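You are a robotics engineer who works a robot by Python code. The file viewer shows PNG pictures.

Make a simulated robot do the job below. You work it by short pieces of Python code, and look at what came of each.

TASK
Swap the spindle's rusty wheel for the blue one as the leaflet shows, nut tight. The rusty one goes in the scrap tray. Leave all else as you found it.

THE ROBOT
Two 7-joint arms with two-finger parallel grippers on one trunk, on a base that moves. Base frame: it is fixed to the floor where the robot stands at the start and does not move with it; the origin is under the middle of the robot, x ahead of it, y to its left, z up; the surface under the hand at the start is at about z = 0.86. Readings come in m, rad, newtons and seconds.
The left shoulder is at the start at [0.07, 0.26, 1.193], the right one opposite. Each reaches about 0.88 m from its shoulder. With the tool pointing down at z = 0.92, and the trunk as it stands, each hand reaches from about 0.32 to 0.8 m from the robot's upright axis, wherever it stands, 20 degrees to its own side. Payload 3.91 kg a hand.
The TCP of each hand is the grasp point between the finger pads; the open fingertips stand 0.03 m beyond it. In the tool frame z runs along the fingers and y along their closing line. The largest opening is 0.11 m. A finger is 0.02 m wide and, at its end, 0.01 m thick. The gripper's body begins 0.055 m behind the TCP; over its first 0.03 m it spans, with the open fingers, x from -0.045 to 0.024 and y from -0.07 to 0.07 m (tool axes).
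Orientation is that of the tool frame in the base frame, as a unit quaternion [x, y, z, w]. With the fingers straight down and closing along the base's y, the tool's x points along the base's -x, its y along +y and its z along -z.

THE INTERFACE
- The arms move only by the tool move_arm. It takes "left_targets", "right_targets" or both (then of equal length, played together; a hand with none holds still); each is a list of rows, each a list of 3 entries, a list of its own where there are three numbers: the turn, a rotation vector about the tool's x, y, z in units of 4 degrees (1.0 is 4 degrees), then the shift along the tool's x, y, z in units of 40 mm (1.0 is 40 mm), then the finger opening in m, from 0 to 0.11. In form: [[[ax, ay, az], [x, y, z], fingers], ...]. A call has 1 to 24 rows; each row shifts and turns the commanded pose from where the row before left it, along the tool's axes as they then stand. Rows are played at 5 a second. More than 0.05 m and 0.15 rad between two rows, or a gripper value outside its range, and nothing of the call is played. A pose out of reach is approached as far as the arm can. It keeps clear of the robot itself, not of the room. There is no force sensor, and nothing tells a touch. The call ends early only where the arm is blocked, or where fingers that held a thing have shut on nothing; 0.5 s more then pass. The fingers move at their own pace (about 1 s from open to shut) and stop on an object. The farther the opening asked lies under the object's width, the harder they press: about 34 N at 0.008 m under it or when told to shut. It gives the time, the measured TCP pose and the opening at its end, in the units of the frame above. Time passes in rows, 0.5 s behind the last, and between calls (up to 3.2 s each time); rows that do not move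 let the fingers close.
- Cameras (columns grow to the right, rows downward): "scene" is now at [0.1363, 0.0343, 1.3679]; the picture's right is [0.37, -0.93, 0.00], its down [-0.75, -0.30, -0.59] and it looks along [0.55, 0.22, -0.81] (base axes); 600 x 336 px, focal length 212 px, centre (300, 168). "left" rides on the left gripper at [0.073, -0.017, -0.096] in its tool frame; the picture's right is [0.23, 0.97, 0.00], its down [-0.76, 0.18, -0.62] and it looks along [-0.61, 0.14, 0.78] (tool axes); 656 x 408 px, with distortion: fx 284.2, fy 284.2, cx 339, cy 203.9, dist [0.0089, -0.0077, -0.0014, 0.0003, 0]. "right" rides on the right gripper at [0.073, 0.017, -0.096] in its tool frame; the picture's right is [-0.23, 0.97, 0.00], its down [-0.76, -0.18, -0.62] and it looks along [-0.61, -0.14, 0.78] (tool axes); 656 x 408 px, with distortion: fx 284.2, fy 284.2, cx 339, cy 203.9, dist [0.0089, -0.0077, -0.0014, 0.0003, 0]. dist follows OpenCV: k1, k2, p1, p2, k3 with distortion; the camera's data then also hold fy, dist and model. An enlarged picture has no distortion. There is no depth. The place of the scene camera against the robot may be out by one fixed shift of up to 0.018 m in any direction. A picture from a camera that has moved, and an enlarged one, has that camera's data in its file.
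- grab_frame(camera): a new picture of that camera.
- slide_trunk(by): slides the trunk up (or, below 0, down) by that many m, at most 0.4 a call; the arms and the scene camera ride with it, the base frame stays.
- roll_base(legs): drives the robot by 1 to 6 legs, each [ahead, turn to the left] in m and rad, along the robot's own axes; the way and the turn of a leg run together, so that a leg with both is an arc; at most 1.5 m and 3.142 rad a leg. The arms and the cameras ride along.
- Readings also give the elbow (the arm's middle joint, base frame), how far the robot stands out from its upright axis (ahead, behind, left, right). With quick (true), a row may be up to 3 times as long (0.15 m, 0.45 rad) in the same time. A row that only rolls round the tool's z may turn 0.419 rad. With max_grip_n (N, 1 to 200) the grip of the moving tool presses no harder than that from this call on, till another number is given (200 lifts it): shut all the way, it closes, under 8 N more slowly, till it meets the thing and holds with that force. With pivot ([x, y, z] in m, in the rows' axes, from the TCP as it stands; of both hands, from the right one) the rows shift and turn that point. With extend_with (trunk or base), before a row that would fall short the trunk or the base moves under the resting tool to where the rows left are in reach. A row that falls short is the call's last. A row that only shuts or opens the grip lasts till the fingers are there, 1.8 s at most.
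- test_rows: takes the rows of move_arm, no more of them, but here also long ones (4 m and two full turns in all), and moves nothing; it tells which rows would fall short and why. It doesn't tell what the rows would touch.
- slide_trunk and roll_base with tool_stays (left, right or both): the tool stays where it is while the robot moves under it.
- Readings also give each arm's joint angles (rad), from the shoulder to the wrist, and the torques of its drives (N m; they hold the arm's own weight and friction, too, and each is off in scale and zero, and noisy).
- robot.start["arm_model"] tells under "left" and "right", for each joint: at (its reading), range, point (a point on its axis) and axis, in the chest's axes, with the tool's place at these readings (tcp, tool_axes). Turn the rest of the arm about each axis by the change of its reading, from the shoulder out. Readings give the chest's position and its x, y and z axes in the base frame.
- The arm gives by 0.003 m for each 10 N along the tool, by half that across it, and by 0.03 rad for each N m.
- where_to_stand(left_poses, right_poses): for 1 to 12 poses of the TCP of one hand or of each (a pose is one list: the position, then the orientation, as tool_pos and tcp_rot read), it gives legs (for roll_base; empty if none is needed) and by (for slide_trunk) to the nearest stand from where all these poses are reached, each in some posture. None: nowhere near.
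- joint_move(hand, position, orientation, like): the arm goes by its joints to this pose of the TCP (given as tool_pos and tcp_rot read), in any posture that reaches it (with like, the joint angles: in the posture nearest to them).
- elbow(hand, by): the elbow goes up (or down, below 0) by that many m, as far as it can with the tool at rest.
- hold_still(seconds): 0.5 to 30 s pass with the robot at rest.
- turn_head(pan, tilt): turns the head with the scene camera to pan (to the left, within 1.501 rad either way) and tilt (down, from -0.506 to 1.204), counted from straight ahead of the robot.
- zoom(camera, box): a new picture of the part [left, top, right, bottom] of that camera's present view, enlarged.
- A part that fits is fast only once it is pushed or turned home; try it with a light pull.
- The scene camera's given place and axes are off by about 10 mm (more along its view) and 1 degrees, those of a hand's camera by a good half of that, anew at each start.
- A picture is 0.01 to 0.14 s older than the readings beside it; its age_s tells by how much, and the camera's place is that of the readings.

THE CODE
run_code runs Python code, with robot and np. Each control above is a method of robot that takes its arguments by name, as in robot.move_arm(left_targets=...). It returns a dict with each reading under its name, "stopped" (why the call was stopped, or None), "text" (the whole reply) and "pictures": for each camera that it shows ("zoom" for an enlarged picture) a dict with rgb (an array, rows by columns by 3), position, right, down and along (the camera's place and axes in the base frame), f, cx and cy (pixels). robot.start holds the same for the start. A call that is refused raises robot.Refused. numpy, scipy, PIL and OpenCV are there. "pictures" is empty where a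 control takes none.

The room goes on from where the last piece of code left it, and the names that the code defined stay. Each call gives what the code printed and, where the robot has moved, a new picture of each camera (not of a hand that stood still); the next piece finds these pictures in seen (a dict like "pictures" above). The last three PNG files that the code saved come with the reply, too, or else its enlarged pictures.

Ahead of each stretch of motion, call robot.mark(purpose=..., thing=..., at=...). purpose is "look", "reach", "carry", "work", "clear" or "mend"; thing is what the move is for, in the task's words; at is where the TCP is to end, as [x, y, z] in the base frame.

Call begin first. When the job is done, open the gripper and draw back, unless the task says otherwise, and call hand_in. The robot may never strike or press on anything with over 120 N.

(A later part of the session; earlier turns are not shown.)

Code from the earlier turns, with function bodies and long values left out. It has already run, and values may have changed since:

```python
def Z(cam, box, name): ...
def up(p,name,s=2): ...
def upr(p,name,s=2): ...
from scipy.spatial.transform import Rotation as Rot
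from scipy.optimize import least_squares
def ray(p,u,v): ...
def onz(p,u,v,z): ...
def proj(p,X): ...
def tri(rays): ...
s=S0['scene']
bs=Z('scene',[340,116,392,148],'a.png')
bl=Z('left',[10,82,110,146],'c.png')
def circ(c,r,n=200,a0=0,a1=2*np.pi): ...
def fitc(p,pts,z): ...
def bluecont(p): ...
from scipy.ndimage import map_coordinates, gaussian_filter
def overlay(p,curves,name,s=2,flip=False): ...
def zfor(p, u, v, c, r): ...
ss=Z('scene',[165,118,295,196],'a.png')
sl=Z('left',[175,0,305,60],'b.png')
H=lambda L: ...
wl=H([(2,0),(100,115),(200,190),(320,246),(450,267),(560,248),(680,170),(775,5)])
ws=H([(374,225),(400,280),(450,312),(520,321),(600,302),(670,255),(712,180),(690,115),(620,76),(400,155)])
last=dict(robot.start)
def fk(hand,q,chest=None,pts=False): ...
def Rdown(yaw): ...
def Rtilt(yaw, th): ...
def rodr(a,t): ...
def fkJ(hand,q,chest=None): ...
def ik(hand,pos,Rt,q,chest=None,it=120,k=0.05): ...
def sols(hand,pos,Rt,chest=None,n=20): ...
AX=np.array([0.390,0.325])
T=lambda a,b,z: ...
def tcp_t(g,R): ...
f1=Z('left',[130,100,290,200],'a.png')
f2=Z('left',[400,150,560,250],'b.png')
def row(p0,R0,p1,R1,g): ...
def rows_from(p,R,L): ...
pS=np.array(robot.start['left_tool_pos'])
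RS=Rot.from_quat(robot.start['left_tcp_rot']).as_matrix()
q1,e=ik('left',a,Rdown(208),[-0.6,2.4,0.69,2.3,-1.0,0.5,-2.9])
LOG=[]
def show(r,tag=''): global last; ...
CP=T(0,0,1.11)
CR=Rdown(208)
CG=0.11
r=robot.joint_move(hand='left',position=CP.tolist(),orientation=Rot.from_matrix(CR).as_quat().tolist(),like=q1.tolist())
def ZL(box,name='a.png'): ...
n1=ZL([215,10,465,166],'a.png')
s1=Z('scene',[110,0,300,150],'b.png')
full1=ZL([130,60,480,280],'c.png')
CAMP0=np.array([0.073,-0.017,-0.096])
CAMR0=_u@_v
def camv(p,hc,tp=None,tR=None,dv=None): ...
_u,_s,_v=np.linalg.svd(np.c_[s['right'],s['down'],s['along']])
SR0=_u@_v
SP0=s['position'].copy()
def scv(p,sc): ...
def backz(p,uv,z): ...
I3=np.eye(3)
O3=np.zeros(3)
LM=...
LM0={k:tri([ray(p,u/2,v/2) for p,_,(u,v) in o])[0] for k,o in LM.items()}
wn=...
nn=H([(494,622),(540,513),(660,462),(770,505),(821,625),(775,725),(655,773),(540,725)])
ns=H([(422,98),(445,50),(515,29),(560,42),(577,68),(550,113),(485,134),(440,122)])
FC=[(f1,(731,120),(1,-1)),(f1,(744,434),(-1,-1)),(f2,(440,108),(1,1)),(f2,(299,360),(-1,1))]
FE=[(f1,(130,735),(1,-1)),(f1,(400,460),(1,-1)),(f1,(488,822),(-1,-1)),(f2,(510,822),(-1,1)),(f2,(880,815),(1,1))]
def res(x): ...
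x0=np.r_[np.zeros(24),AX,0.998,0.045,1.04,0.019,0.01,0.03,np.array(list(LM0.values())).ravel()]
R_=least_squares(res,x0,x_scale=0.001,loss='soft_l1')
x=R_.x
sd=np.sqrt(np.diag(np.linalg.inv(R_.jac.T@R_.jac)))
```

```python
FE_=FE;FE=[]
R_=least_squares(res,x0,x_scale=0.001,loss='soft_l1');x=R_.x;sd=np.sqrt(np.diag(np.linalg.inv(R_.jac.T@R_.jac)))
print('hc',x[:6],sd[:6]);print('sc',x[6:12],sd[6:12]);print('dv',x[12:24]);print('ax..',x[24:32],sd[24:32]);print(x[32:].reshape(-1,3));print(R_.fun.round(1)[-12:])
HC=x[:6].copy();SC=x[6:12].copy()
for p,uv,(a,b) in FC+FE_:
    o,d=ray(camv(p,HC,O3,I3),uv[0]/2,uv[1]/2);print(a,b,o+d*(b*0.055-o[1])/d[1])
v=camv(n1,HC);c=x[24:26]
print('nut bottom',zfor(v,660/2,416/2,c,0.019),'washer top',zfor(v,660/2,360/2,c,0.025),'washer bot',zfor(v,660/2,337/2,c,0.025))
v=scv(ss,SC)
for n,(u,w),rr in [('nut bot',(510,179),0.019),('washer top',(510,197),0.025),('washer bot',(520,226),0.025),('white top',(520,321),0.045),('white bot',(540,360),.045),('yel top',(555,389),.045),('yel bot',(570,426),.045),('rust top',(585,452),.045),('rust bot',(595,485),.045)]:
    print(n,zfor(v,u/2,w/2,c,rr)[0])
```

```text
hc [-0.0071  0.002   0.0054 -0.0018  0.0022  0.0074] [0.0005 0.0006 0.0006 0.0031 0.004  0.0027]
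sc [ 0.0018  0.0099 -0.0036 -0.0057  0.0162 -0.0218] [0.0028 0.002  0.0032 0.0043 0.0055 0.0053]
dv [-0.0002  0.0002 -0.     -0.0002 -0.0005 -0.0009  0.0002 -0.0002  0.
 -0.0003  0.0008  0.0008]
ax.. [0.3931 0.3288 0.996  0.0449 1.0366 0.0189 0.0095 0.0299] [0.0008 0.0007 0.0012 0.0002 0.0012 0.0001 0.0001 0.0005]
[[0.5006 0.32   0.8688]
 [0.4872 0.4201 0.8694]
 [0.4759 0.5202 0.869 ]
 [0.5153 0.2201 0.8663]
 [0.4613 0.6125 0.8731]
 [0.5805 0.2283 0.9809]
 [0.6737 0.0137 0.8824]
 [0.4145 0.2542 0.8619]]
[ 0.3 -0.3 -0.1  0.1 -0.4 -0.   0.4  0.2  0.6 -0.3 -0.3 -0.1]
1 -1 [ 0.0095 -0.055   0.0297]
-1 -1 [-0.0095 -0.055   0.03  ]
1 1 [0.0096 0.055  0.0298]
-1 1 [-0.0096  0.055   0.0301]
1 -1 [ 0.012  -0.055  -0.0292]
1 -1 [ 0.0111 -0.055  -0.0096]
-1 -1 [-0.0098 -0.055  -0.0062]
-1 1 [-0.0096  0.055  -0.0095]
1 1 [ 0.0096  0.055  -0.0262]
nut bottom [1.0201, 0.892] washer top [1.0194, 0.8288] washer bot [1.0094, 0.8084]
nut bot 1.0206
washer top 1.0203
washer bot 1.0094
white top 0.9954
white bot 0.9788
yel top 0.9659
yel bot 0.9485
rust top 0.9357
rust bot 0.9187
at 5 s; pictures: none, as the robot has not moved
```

```python
AX=np.array([0.393,0.3286])
def slerp(R0,R1,t): return R0@Rot.from_rotvec(t*Rot.from_matrix(R0.T@R1).as_rotvec()).as_matrix()
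def play(L,tag='',**kw):
    global CP,CR,CG
    assert len(L)<=24,len(L)
    r=robot.move_arm(left_targets=rows_from(CP,CR,L),**kw)
    CP,CR,CG=np.array(L[-1][0],float),L[-1][1],L[-1][2]
    show(r,tag)
    extra=[l for l in r['text'].split('\n') if not l.startswith(('time','left_','right_','trunk travel','robot x','stands','chest','head'))]
    if extra: print('    NOTE',extra)
    return r
def line(p,R=None,g=None,n=6,frm=None):
    p0,R0,g0=frm if frm else (CP,CR,CG);R=R0 if R is None else R;g=g0 if g is None else g
    out=[]
    for i in range(1,n+1):
        t=i/n;t=t*t*(3-2*t) if n>2 else t
        out.append((p0+(np.array(p)-p0)*t,slerp(R0,R,t),g))
    return out
tgt=T(0,0,1.053)
robot.mark(purpose='reach',thing='nut',at=tgt.tolist())
r=play(line(tgt,g=0.052,n=6),'round nut')
n2=ZL([240,90,450,222],'a.png')
s2=Z('scene',[178,100,278,156],'b.png');up(s2,'b.png')
v=camv(n2,HC);overlay(v,[circ(T(0,0,1.0366),0.019,60),circ(T(0,0,0.996),0.045,90),circ(T(0,0,1.0366),0.0063,20)],'a.png')
```

```text
round nut t 7.1 stop None | pos [0.3936 0.3297 1.0534] err mm [0.6 1.1 0.4] rot err mrad [ 2. -1.  0.] gap 0.0517
    q [-0.604, 2.402, 0.656, 2.334, -1.005, 0.37, -2.845] tq [12.13, 6.26, 4.11, -4.61, 0.18, -0.09, -0.35] chest [0.0006, 0.0021, 1.1944]
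    NOTE ["left joints allow a turn about the tool's z of: [0.175, -5.76]"]
at 7 s; pictures: scene, left, b.png, a.png
```

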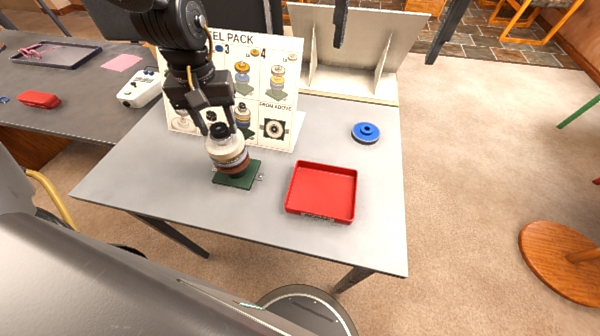

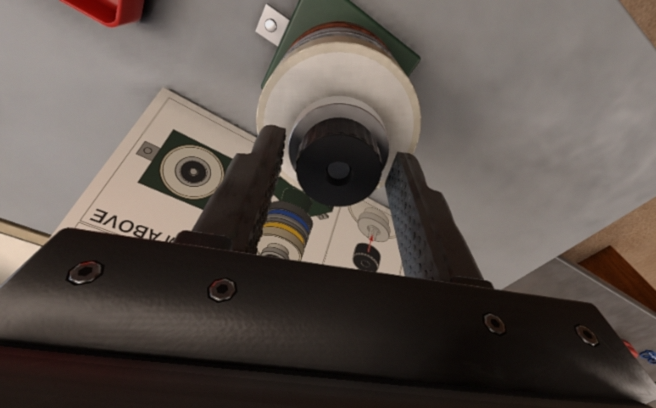

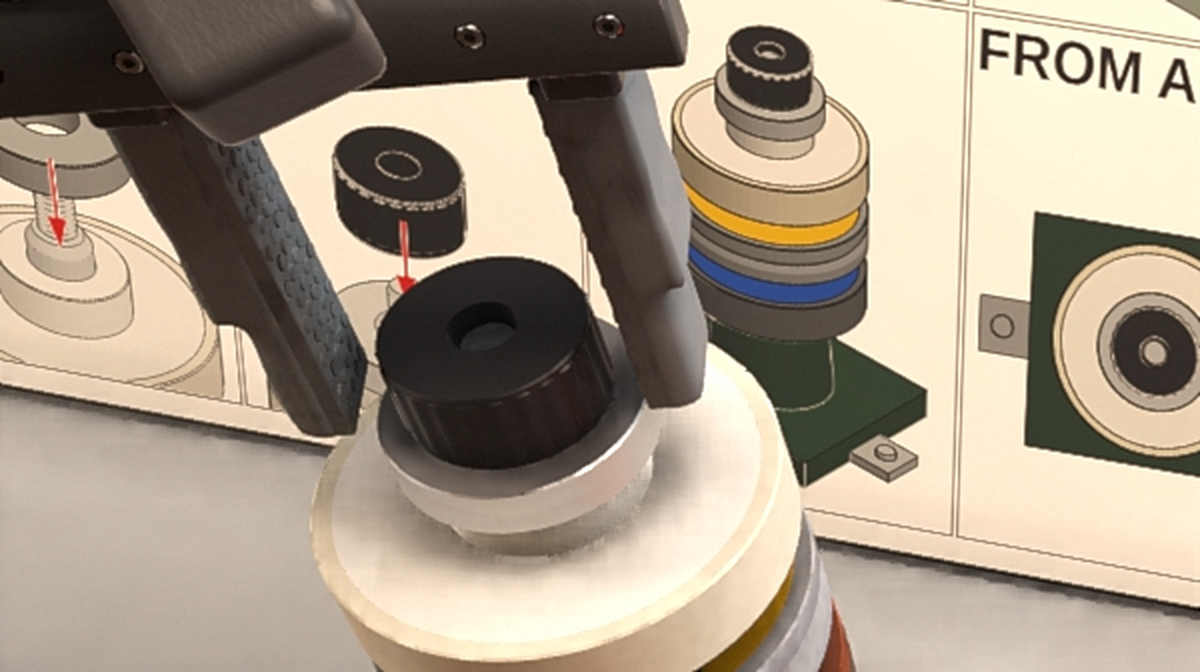

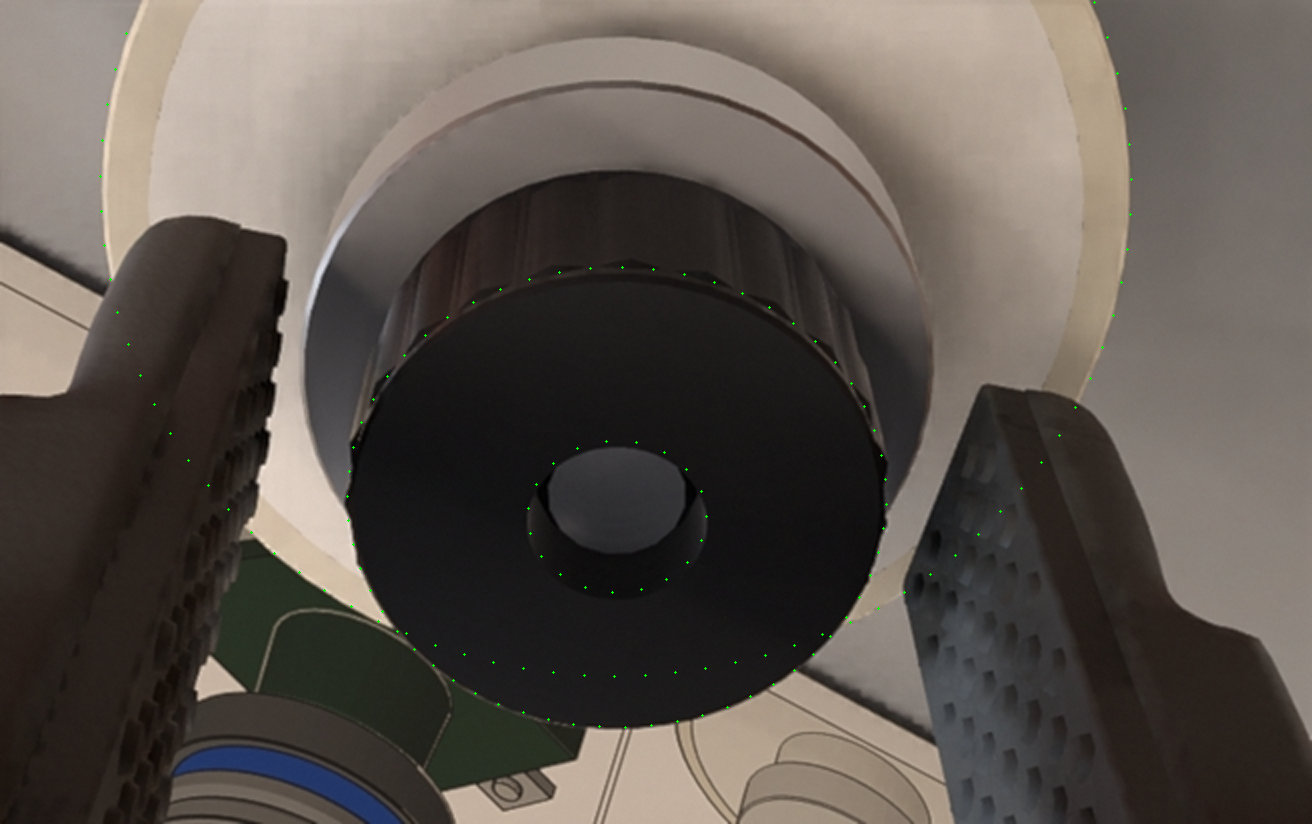

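```python
YAW=208.0
def turn(deg,dz=0,step=20,g=None,frm=None,ease=True):
    p0,y0=frm if frm else (CP,YAW);g=CG if g is None else g
    n=int(np.ceil(abs(deg)/step+(1 if ease else 0)));w=np.ones(n)
    if ease and n>2: w[0]=w[-1]=0.5
    t=np.cumsum(w)/w.sum()
    return [(p0+[0,0,dz*k],Rdown(y0+deg*k),g) for k in t]
robot.mark(purpose='work',thing='nut',at=CP.tolist())
r=play([(CP,CR,0.0)],'grip nut')
n3=ZL([240,90,450,222],'a.png')
try:
    r=play(turn(180,0.001,step=15),'half turn');YAW+=180
except robot.Refused as e:
    print('refused',e)
n4=ZL([240,90,450,222],'b.png')
s3=Z('scene',[178,100,278,156],'c.png');up(s3,'c.png')
```

```text
grip nut t 7.9 stop None | pos [0.3925 0.3292 1.0515] err mm [-0.5  0.6 -1.5] rot err mrad [-0.  2. -4.] gap 0.0359
    q [-0.604, 2.4, 0.654, 2.335, -1.004, 0.37, -2.845] tq [13.15, 6.16, 4.11, -3.9, -0.13, -0.1, -0.27] chest [0.0007, 0.0018, 1.1944]
    NOTE ["left joints allow a turn about the tool's z of: [0.175, -5.76]"]
half turn t 11.1 stop None | pos [0.3929 0.329  1.0529] err mm [-0.1  0.4 -1.1] rot err mrad [ 0. -2.  0.] gap 0.0359
    q [-0.593, 2.41, 0.635, 2.335, -0.986, 0.37, 0.302] tq [13.94, 7.13, 4.66, -5.45, -0.16, -0.23, -0.29] chest [0.0006, 0.002, 1.1947]
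    NOTE ["left joints allow a turn about the tool's z of: [3.316, -2.618]"]
at 11 s; pictures: scene, left, a.png, b.png, c.png
```

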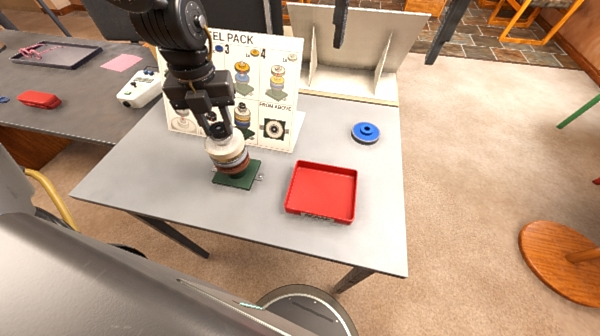

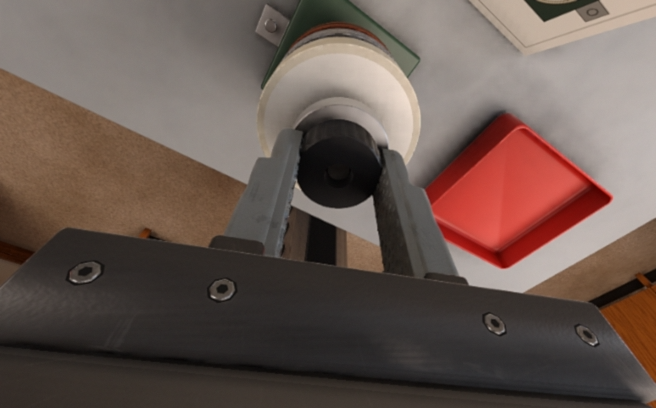

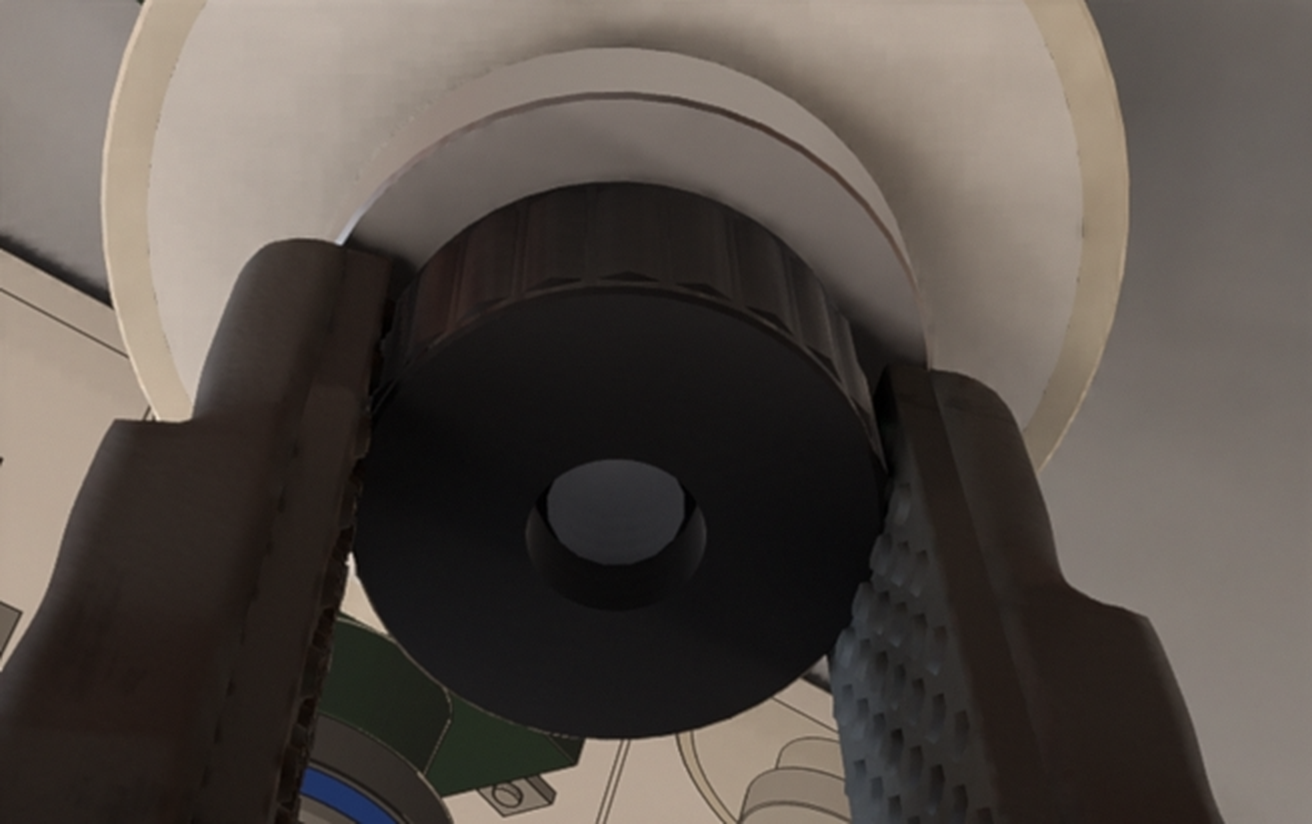

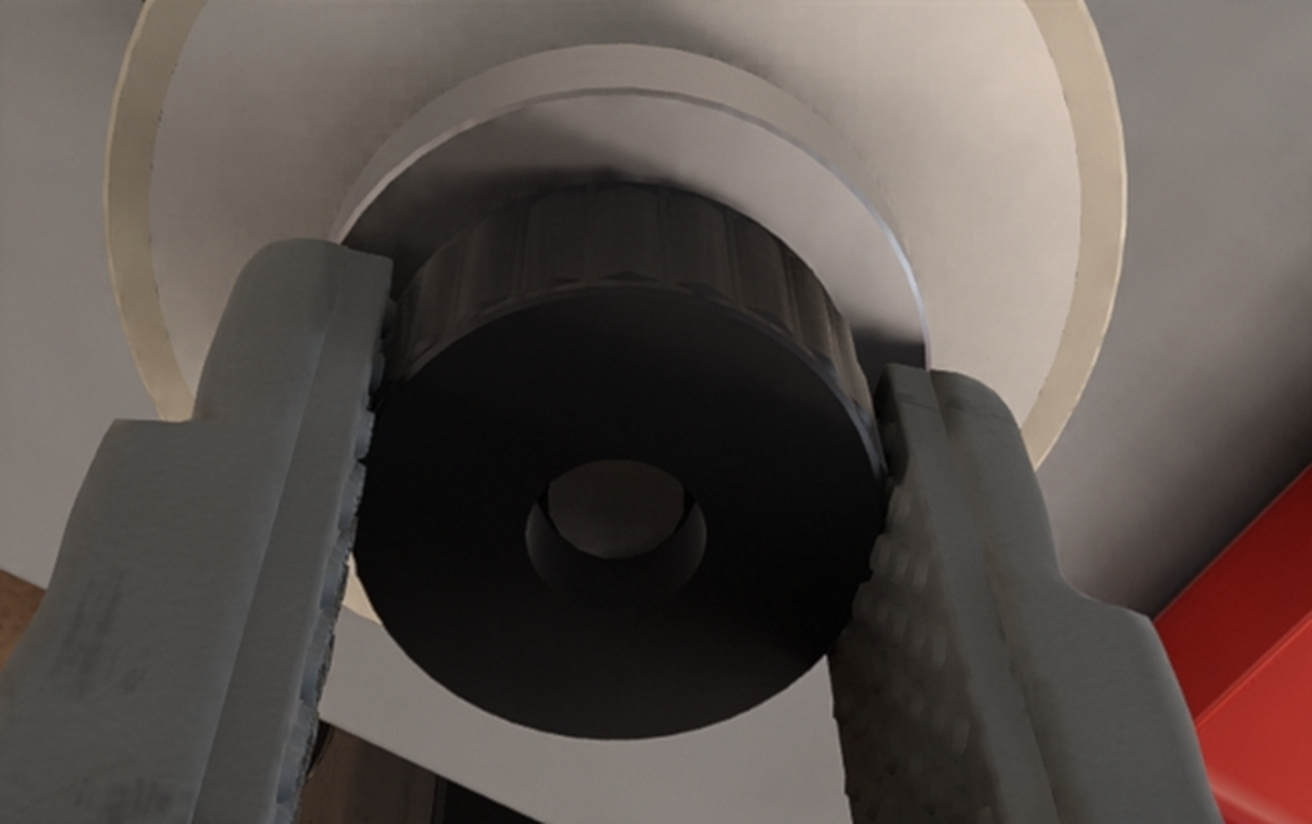

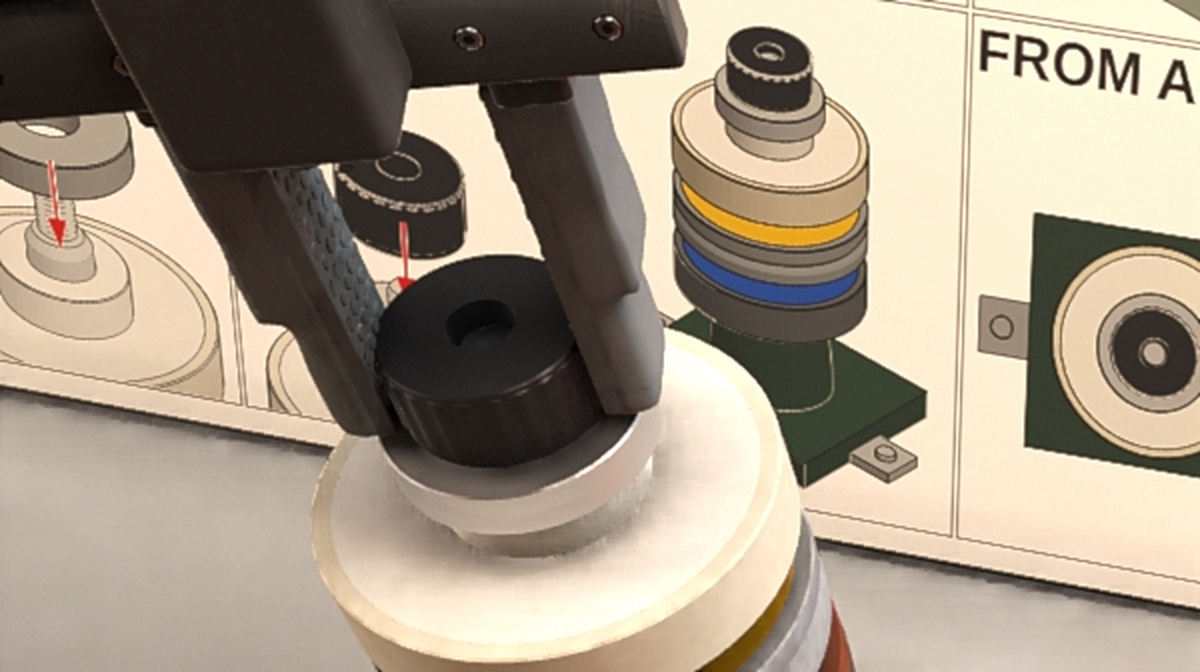

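```python
PITCH=0.00175
def edge_row(p,col,r0,r1):
    g=gaussian_filter(p['rgb'].astype(float).mean(2),1)[:,col-8:col+9].mean(1);d=np.abs(np.gradient(g));i=r0+np.argmax(d[r0:r1])
    return i+0.5*(d[i-1]-d[i+1])/(d[i-1]-2*d[i]+d[i+1])+0.5
r=play(turn(146,PITCH*146/360+0.0015,step=20),'stroke 1');YAW+=146;TOT=326
n5=ZL([240,90,450,222],'b.png')
s3=Z('scene',[178,100,278,156],'c.png');up(s3,'c.png')
```

```text
stroke 1 t 13.4 stop None | pos [0.3922 0.3279 1.0532] err mm [-0.8 -0.7 -3. ] rot err mrad [0. 2. 1.] gap 0.0359
    q [-0.62, 2.386, 0.695, 2.335, -1.037, 0.377, 2.852] tq [15.44, 6.75, 5.96, -7.59, 0.3, -0.42, -0.26] chest [-0.0004, 0.0007, 1.194]
    NOTE ["left joints allow a turn about the tool's z of: [5.76, -0.175]"]
at 13 s; pictures: scene, left, b.png, c.png
```

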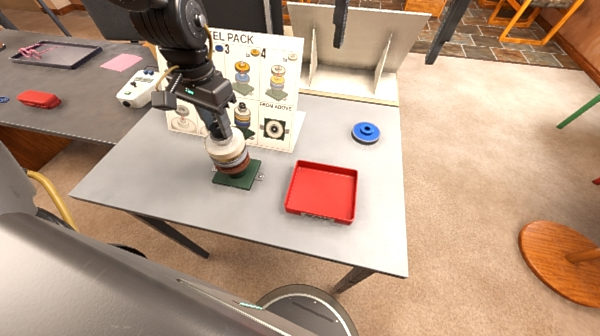

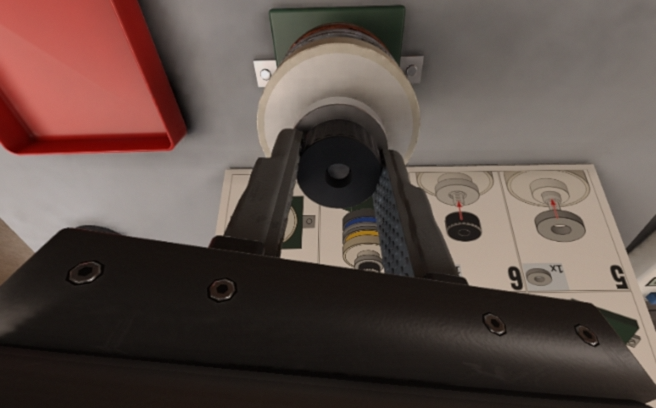

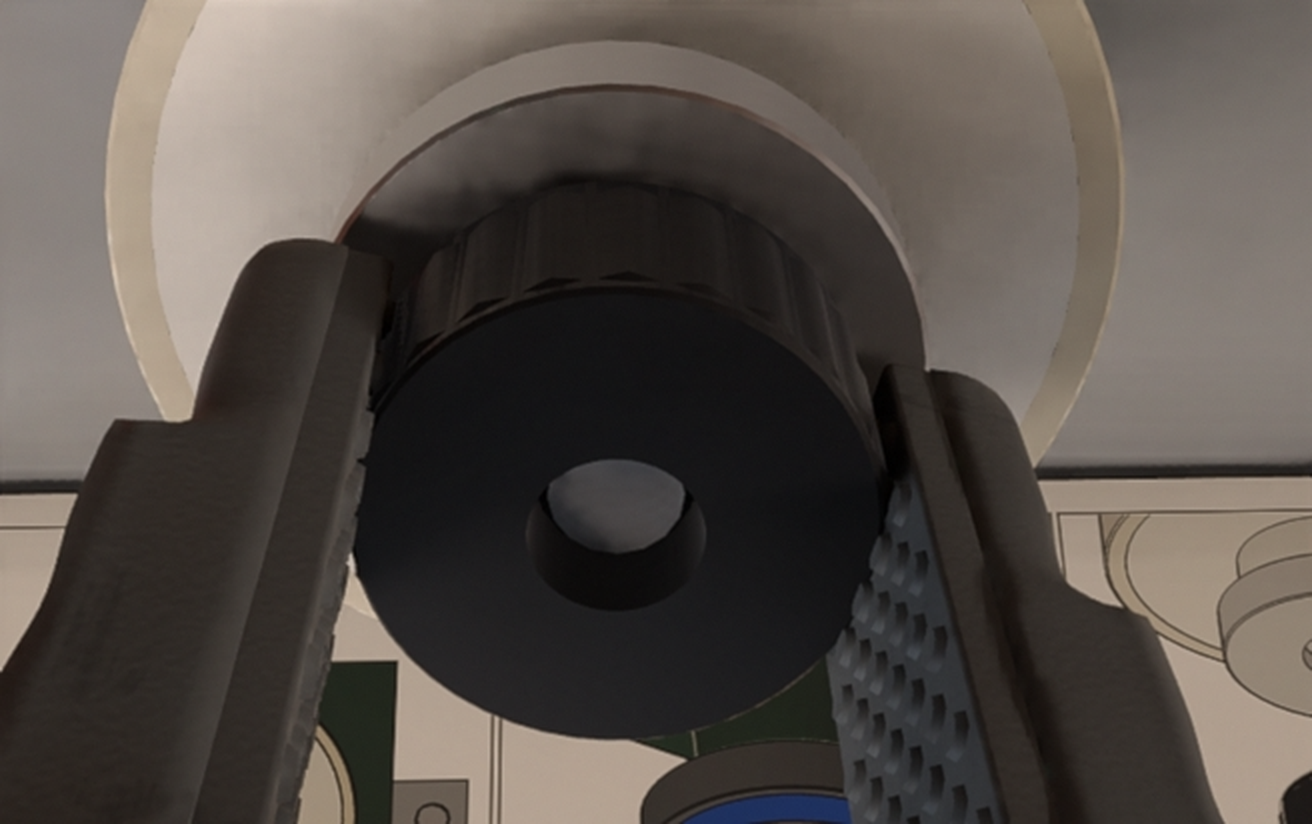

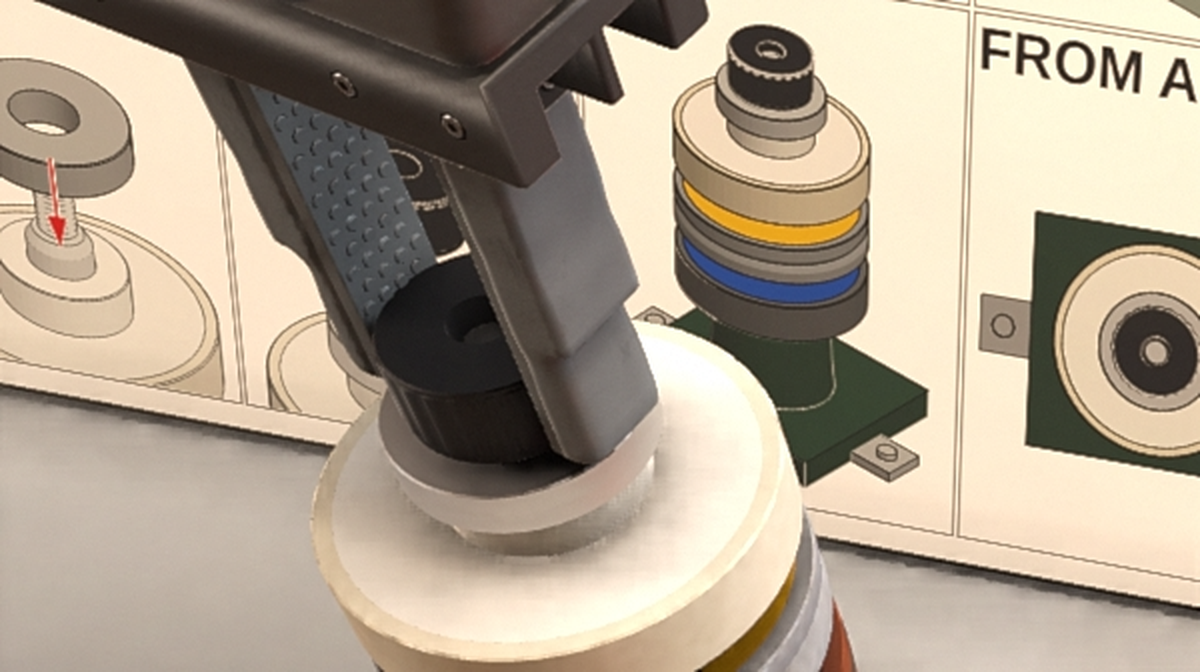

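```python
ZN0=1.0525
def unscrew_stroke(k,pull=0.002):
    global YAW,TOT
    zn=ZN0+PITCH*TOT/360
    robot.mark(purpose='work',thing='nut',at=T(0,0,zn+PITCH).tolist())
    p=T(0,0,zn)
    L=[(p,CR,0.05)]+turn(-326,0,step=23,g=0.05,frm=(p,YAW));YAW-=326
    L+=[(L[-1][0],L[-1][1],0.05),(L[-1][0],L[-1][1],0.0)]
    play(L,'rewind+grip')
    a=ZL([240,90,450,222],'a.png')
    play(turn(326,PITCH*326/360+pull,step=21),'stroke %d'%k);YAW+=326;TOT+=326
    b=ZL([240,90,450,222],'b.png')
    s3=Z('scene',[178,100,278,156],'c.png');up(s3,'c.png')
    return a,b
n6,n7=unscrew_stroke(2)
```

```text
rewind+grip t 18.2 stop None | pos [0.3927 0.3281 1.0534] err mm [-0.3 -0.5 -0.7] rot err mrad [-2. -0.  2.] gap 0.0365
    q [-0.637, 2.37, 0.721, 2.334, -1.061, 0.372, -2.843] tq [12.84, 6.49, 4.63, -4.55, 0.23, -0.14, -0.28] chest [-0.0005, 0.0004, 1.1929]
    NOTE ["left joints allow a turn about the tool's z of: [0.175, -5.76]"]
stroke 2 t 22.0 stop None | pos [0.3935 0.3278 1.0557] err mm [ 0.5 -0.8 -2. ] rot err mrad [-2.  0.  1.] gap 0.0365
    q [-0.613, 2.386, 0.689, 2.337, -1.033, 0.375, 2.85] tq [14.35, 7.04, 4.79, -4.58, -0.14, 0.34, -0.32] chest [0.0016, 0.0011, 1.1943]
    NOTE ["left joints allow a turn about the tool's z of: [5.76, -0.175]"]
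at 22 s; pictures: scene, a.png, b.png, c.png
```

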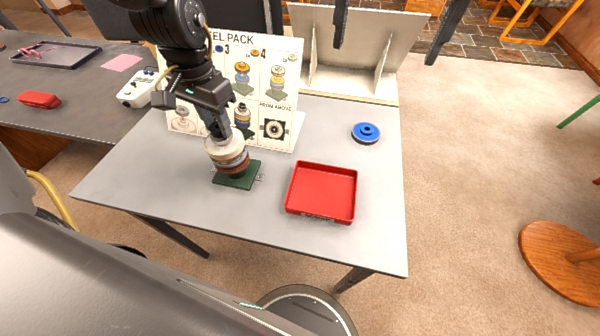

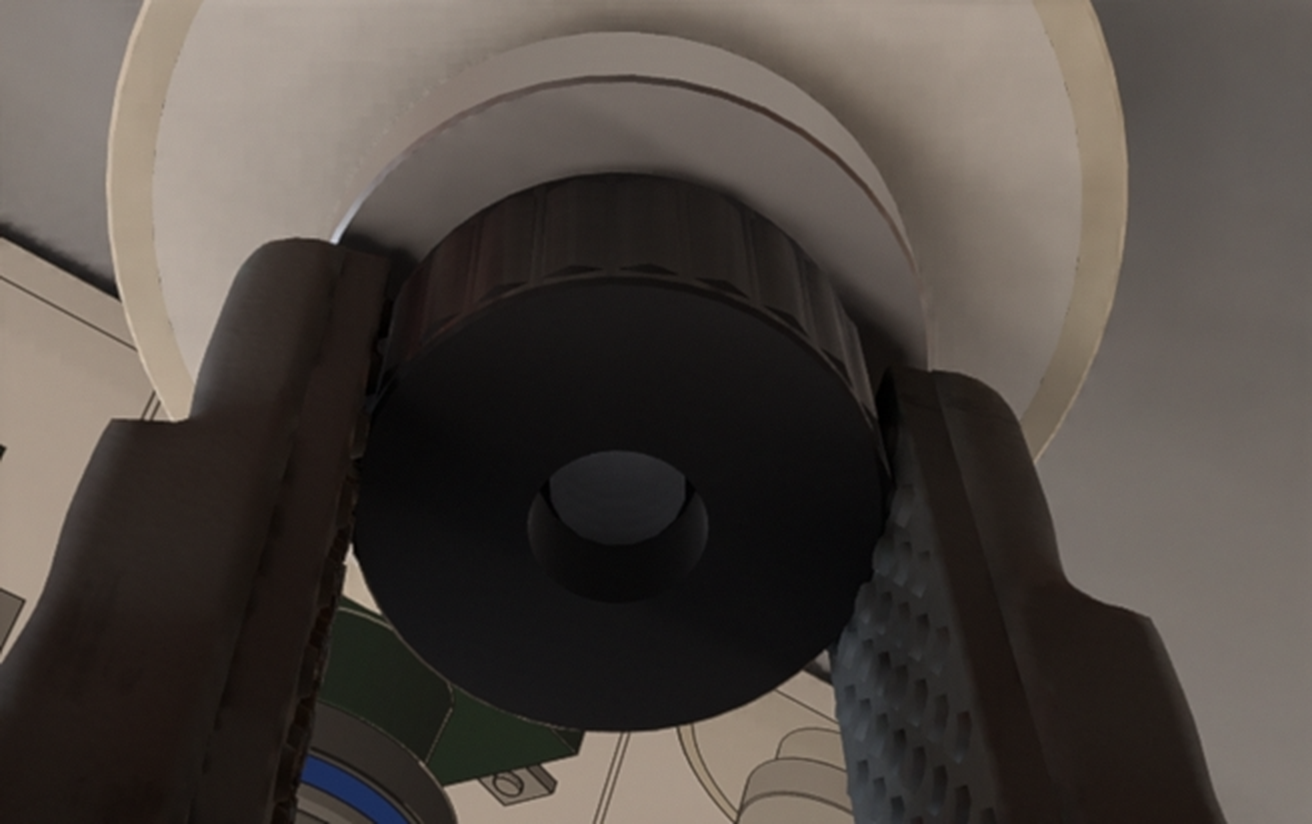

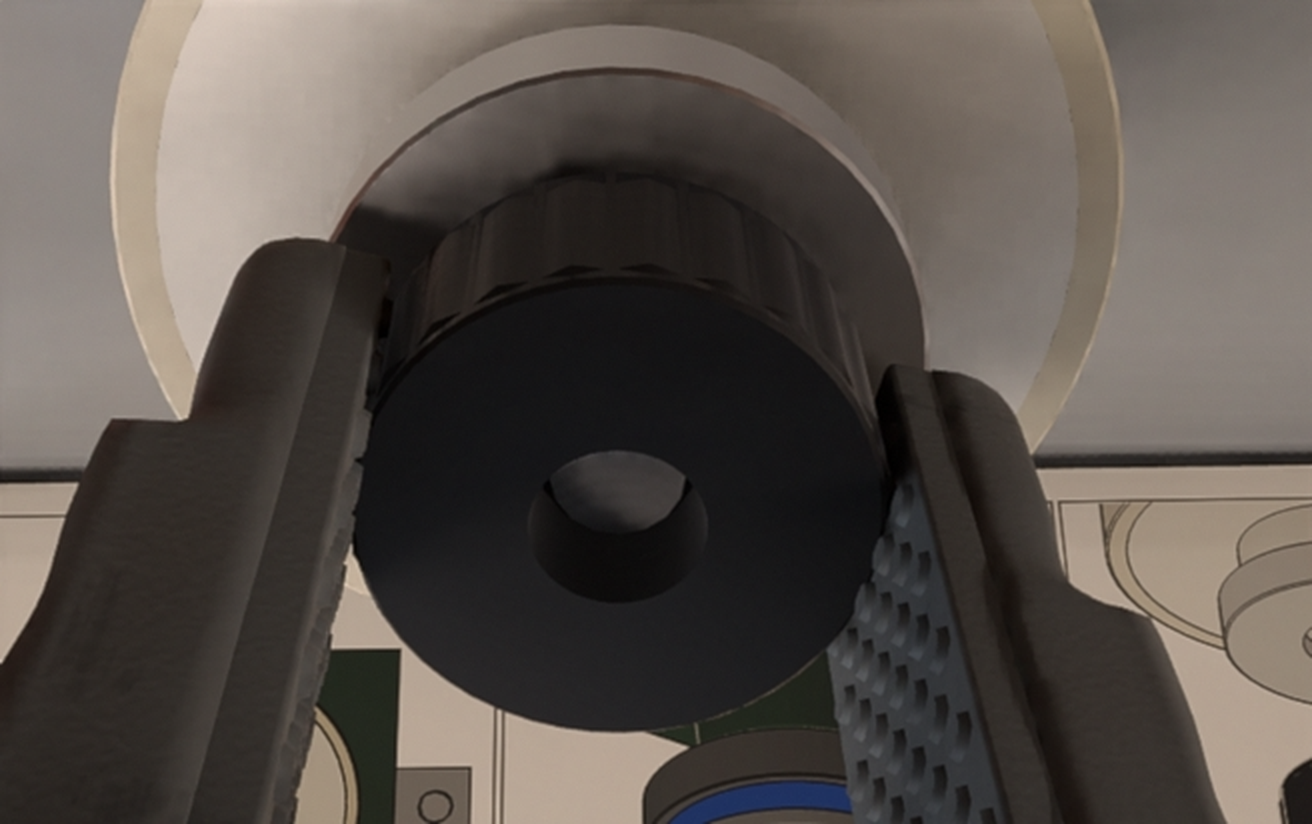

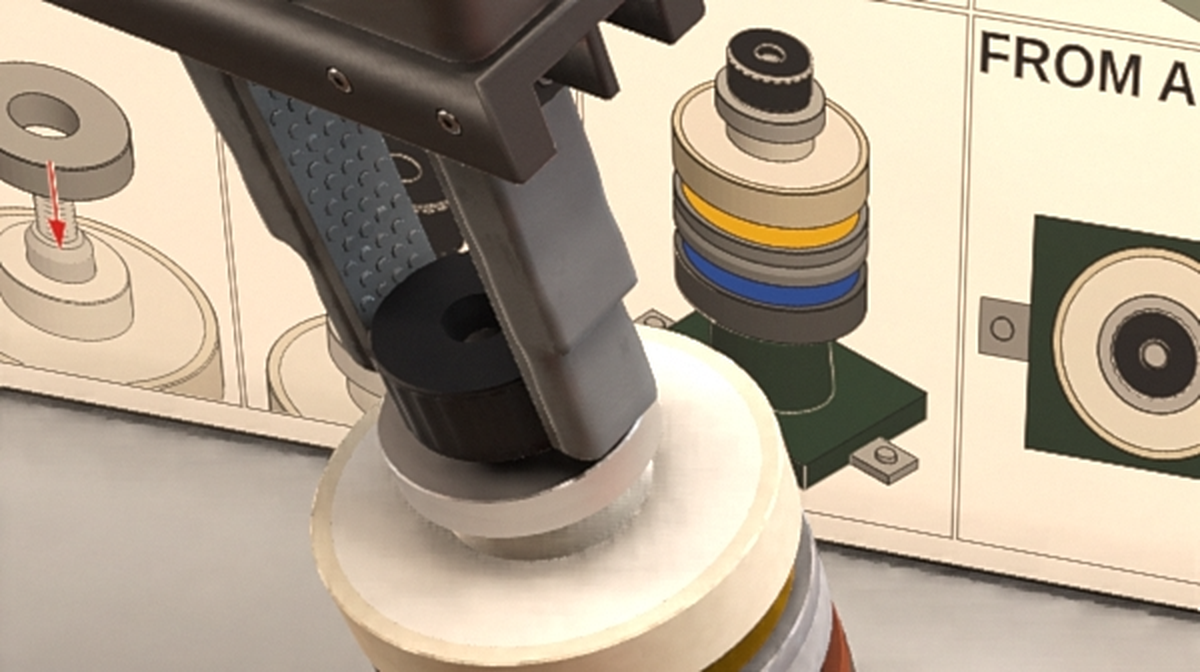

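```python
def wedge(p): return edge_row(p,308,2,30)
n8,n9=unscrew_stroke(3,0.0025)
print([round(wedge(p),1) for p in (n3,n4,n5,n6,n7,n8,n9)])
```

```text
rewind+grip t 26.9 stop None | pos [0.3931 0.3279 1.0559] err mm [ 0.1 -0.7  0.2] rot err mrad [-1. -2.  0.] gap 0.0368
    q [-0.62, 2.375, 0.709, 2.335, -1.052, 0.379, -2.843] tq [12.48, 7.12, 4.34, -4.42, 0.04, -0.13, -0.29] chest [-0.0004, 0.0004, 1.1935]
    NOTE ["left joints allow a turn about the tool's z of: [0.175, -5.76]"]
stroke 3 t 30.7 stop None | pos [0.3938 0.3281 1.0575] err mm [ 0.8 -0.5 -2.3] rot err mrad [-2. -2.  3.] gap 0.0368
    q [-0.606, 2.384, 0.693, 2.337, -1.037, 0.382, 2.85] tq [15.46, 6.59, 5.34, -5.64, -0.1, 0.02, -0.32] chest [0.0012, 0.0025, 1.1925]
    NOTE ["left joints allow a turn about the tool's z of: [5.76, -0.175]"]
[np.float64(24.1), np.float64(22.1), np.float64(20.5), np.float64(16.1), np.float64(12.7), np.float64(14.7), np.float64(11.3)]
at 31 s; pictures: scene, a.png, b.png, c.png
```

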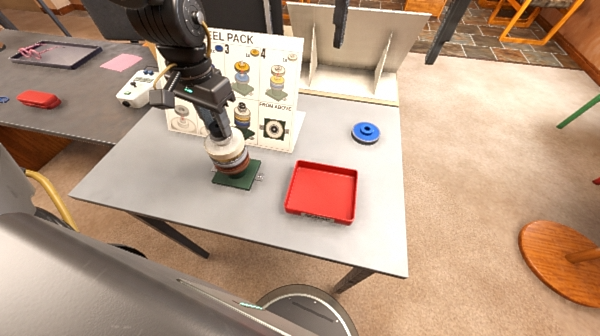

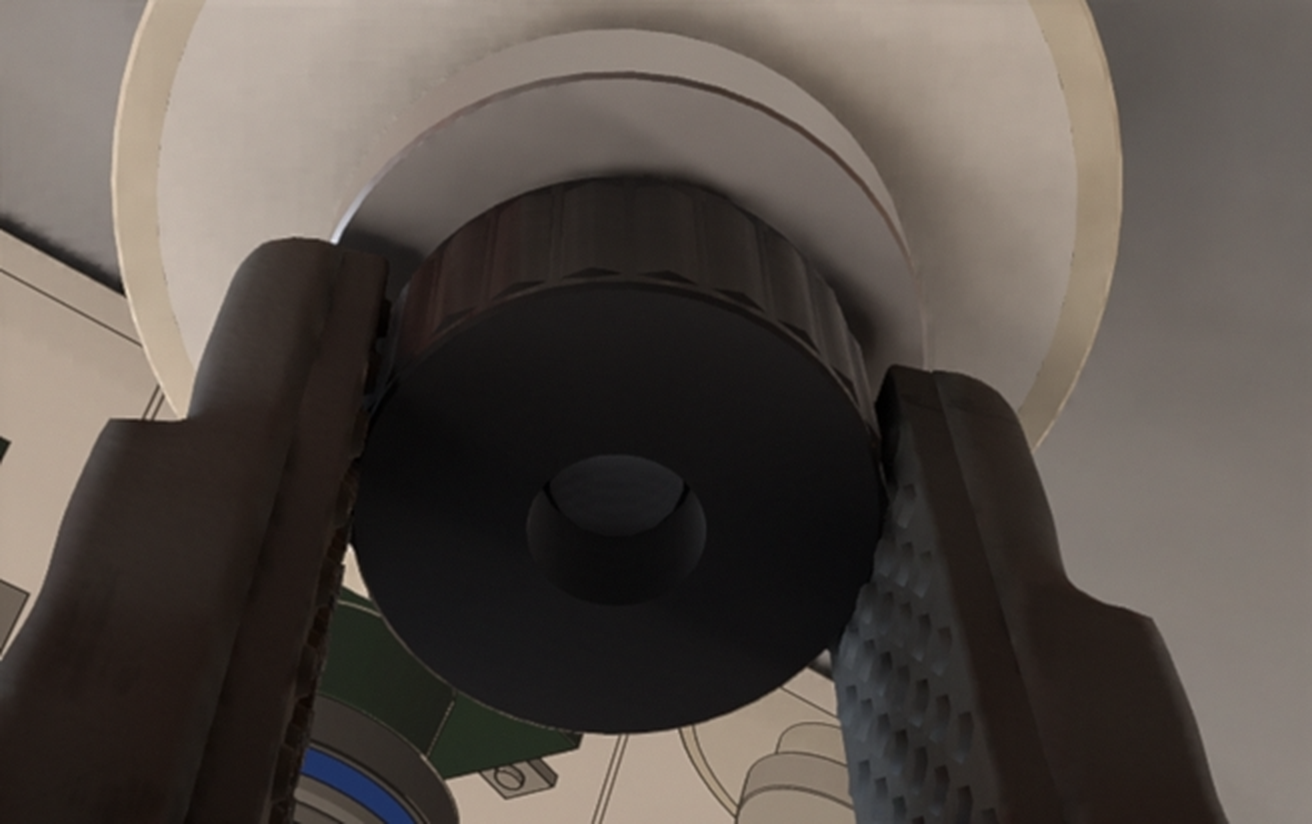

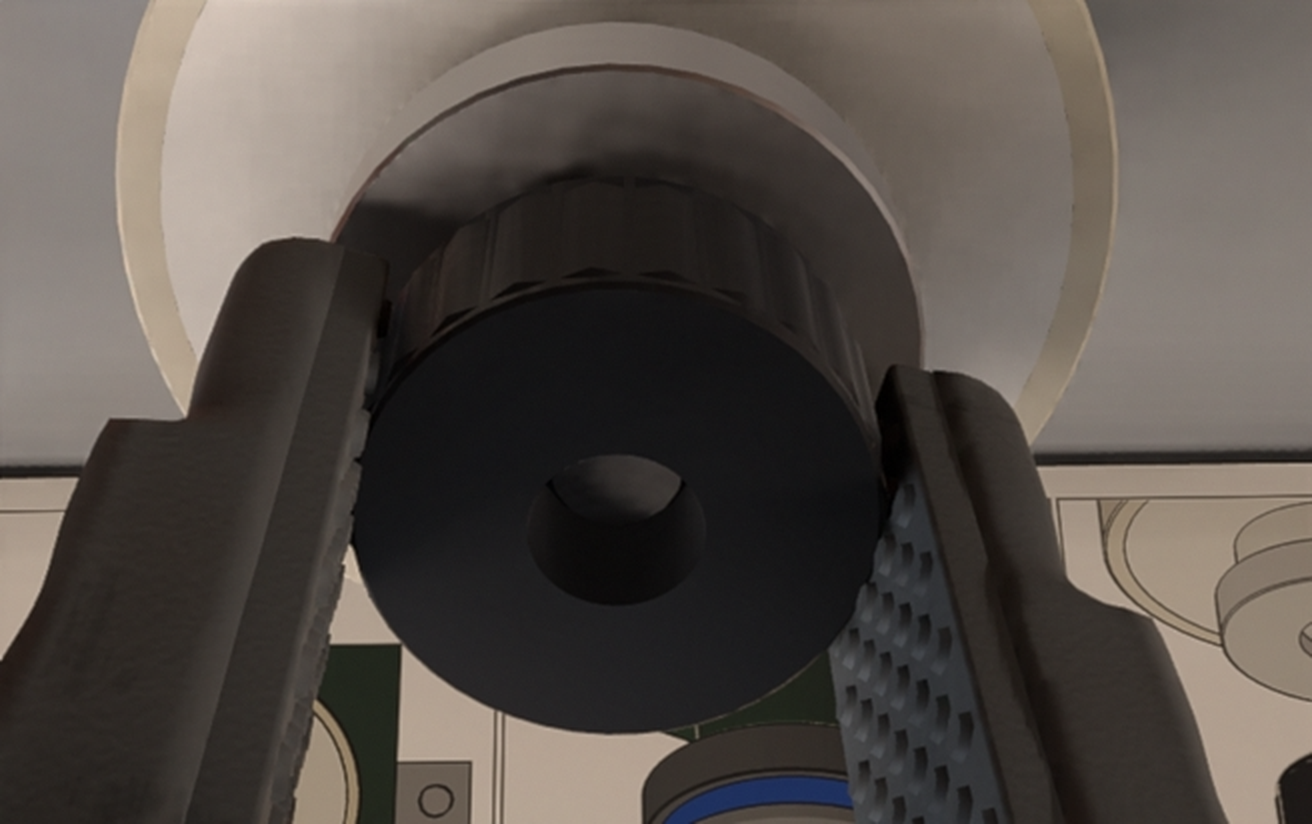

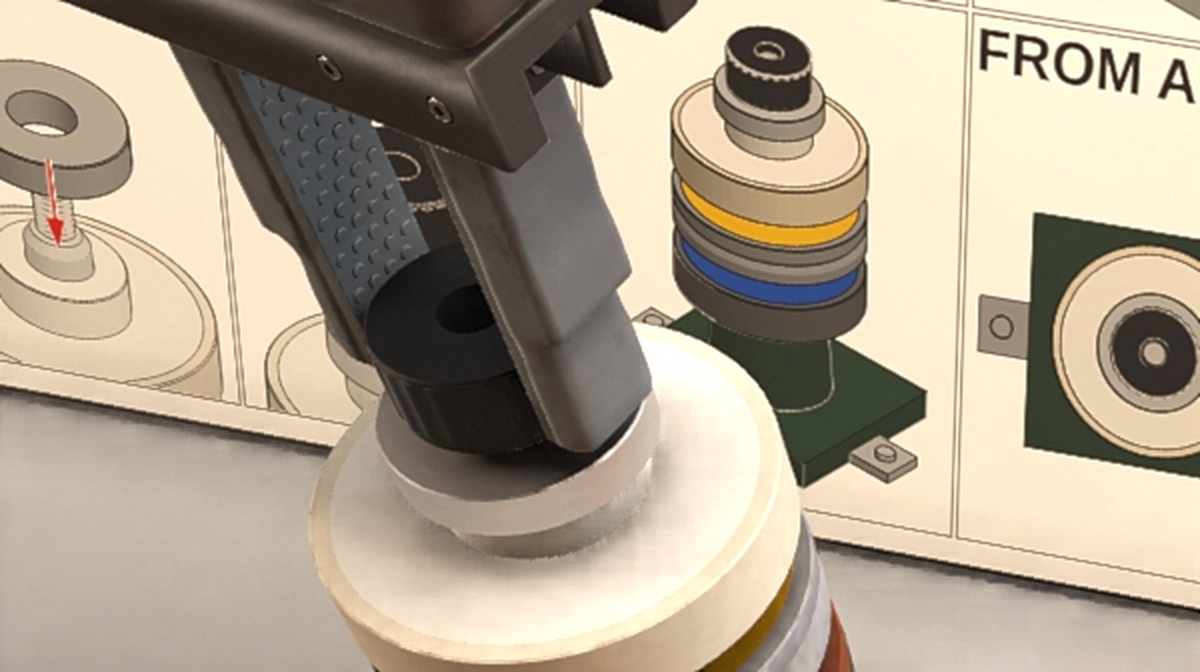

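```python
n10,n11=unscrew_stroke(4,0.0025)
print([round(wedge(p),1) for p in (n10,n11)])
```

```text
rewind+grip t 35.6 stop None | pos [0.3936 0.3291 1.0568] err mm [ 0.6  0.5 -0.5] rot err mrad [-2. -0.  0.] gap 0.0368
    q [-0.614, 2.381, 0.707, 2.332, -1.052, 0.389, -2.841] tq [13.13, 5.95, 4.32, -4.63, 0.27, -0.09, -0.37] chest [-0.0006, -0.0001, 1.193]
    NOTE ["left joints allow a turn about the tool's z of: [0.175, -5.76]"]
stroke 4 t 39.5 stop None | pos [0.3927 0.3282 1.0597] err mm [-0.3 -0.4 -1.6] rot err mrad [2. 2. 7.] gap 0.0368
    q [-0.602, 2.388, 0.695, 2.332, -1.042, 0.394, 2.854] tq [15.88, 6.7, 5.44, -6.7, -0.25, -0.49, -0.3] chest [-0.0002, 0.0002, 1.1925]
    NOTE ["left joints allow a turn about the tool's z of: [5.76, -0.175]"]
[np.float64(11.0), np.float64(27.7)]
at 39 s; pictures: scene, a.png, b.png, c.png
```

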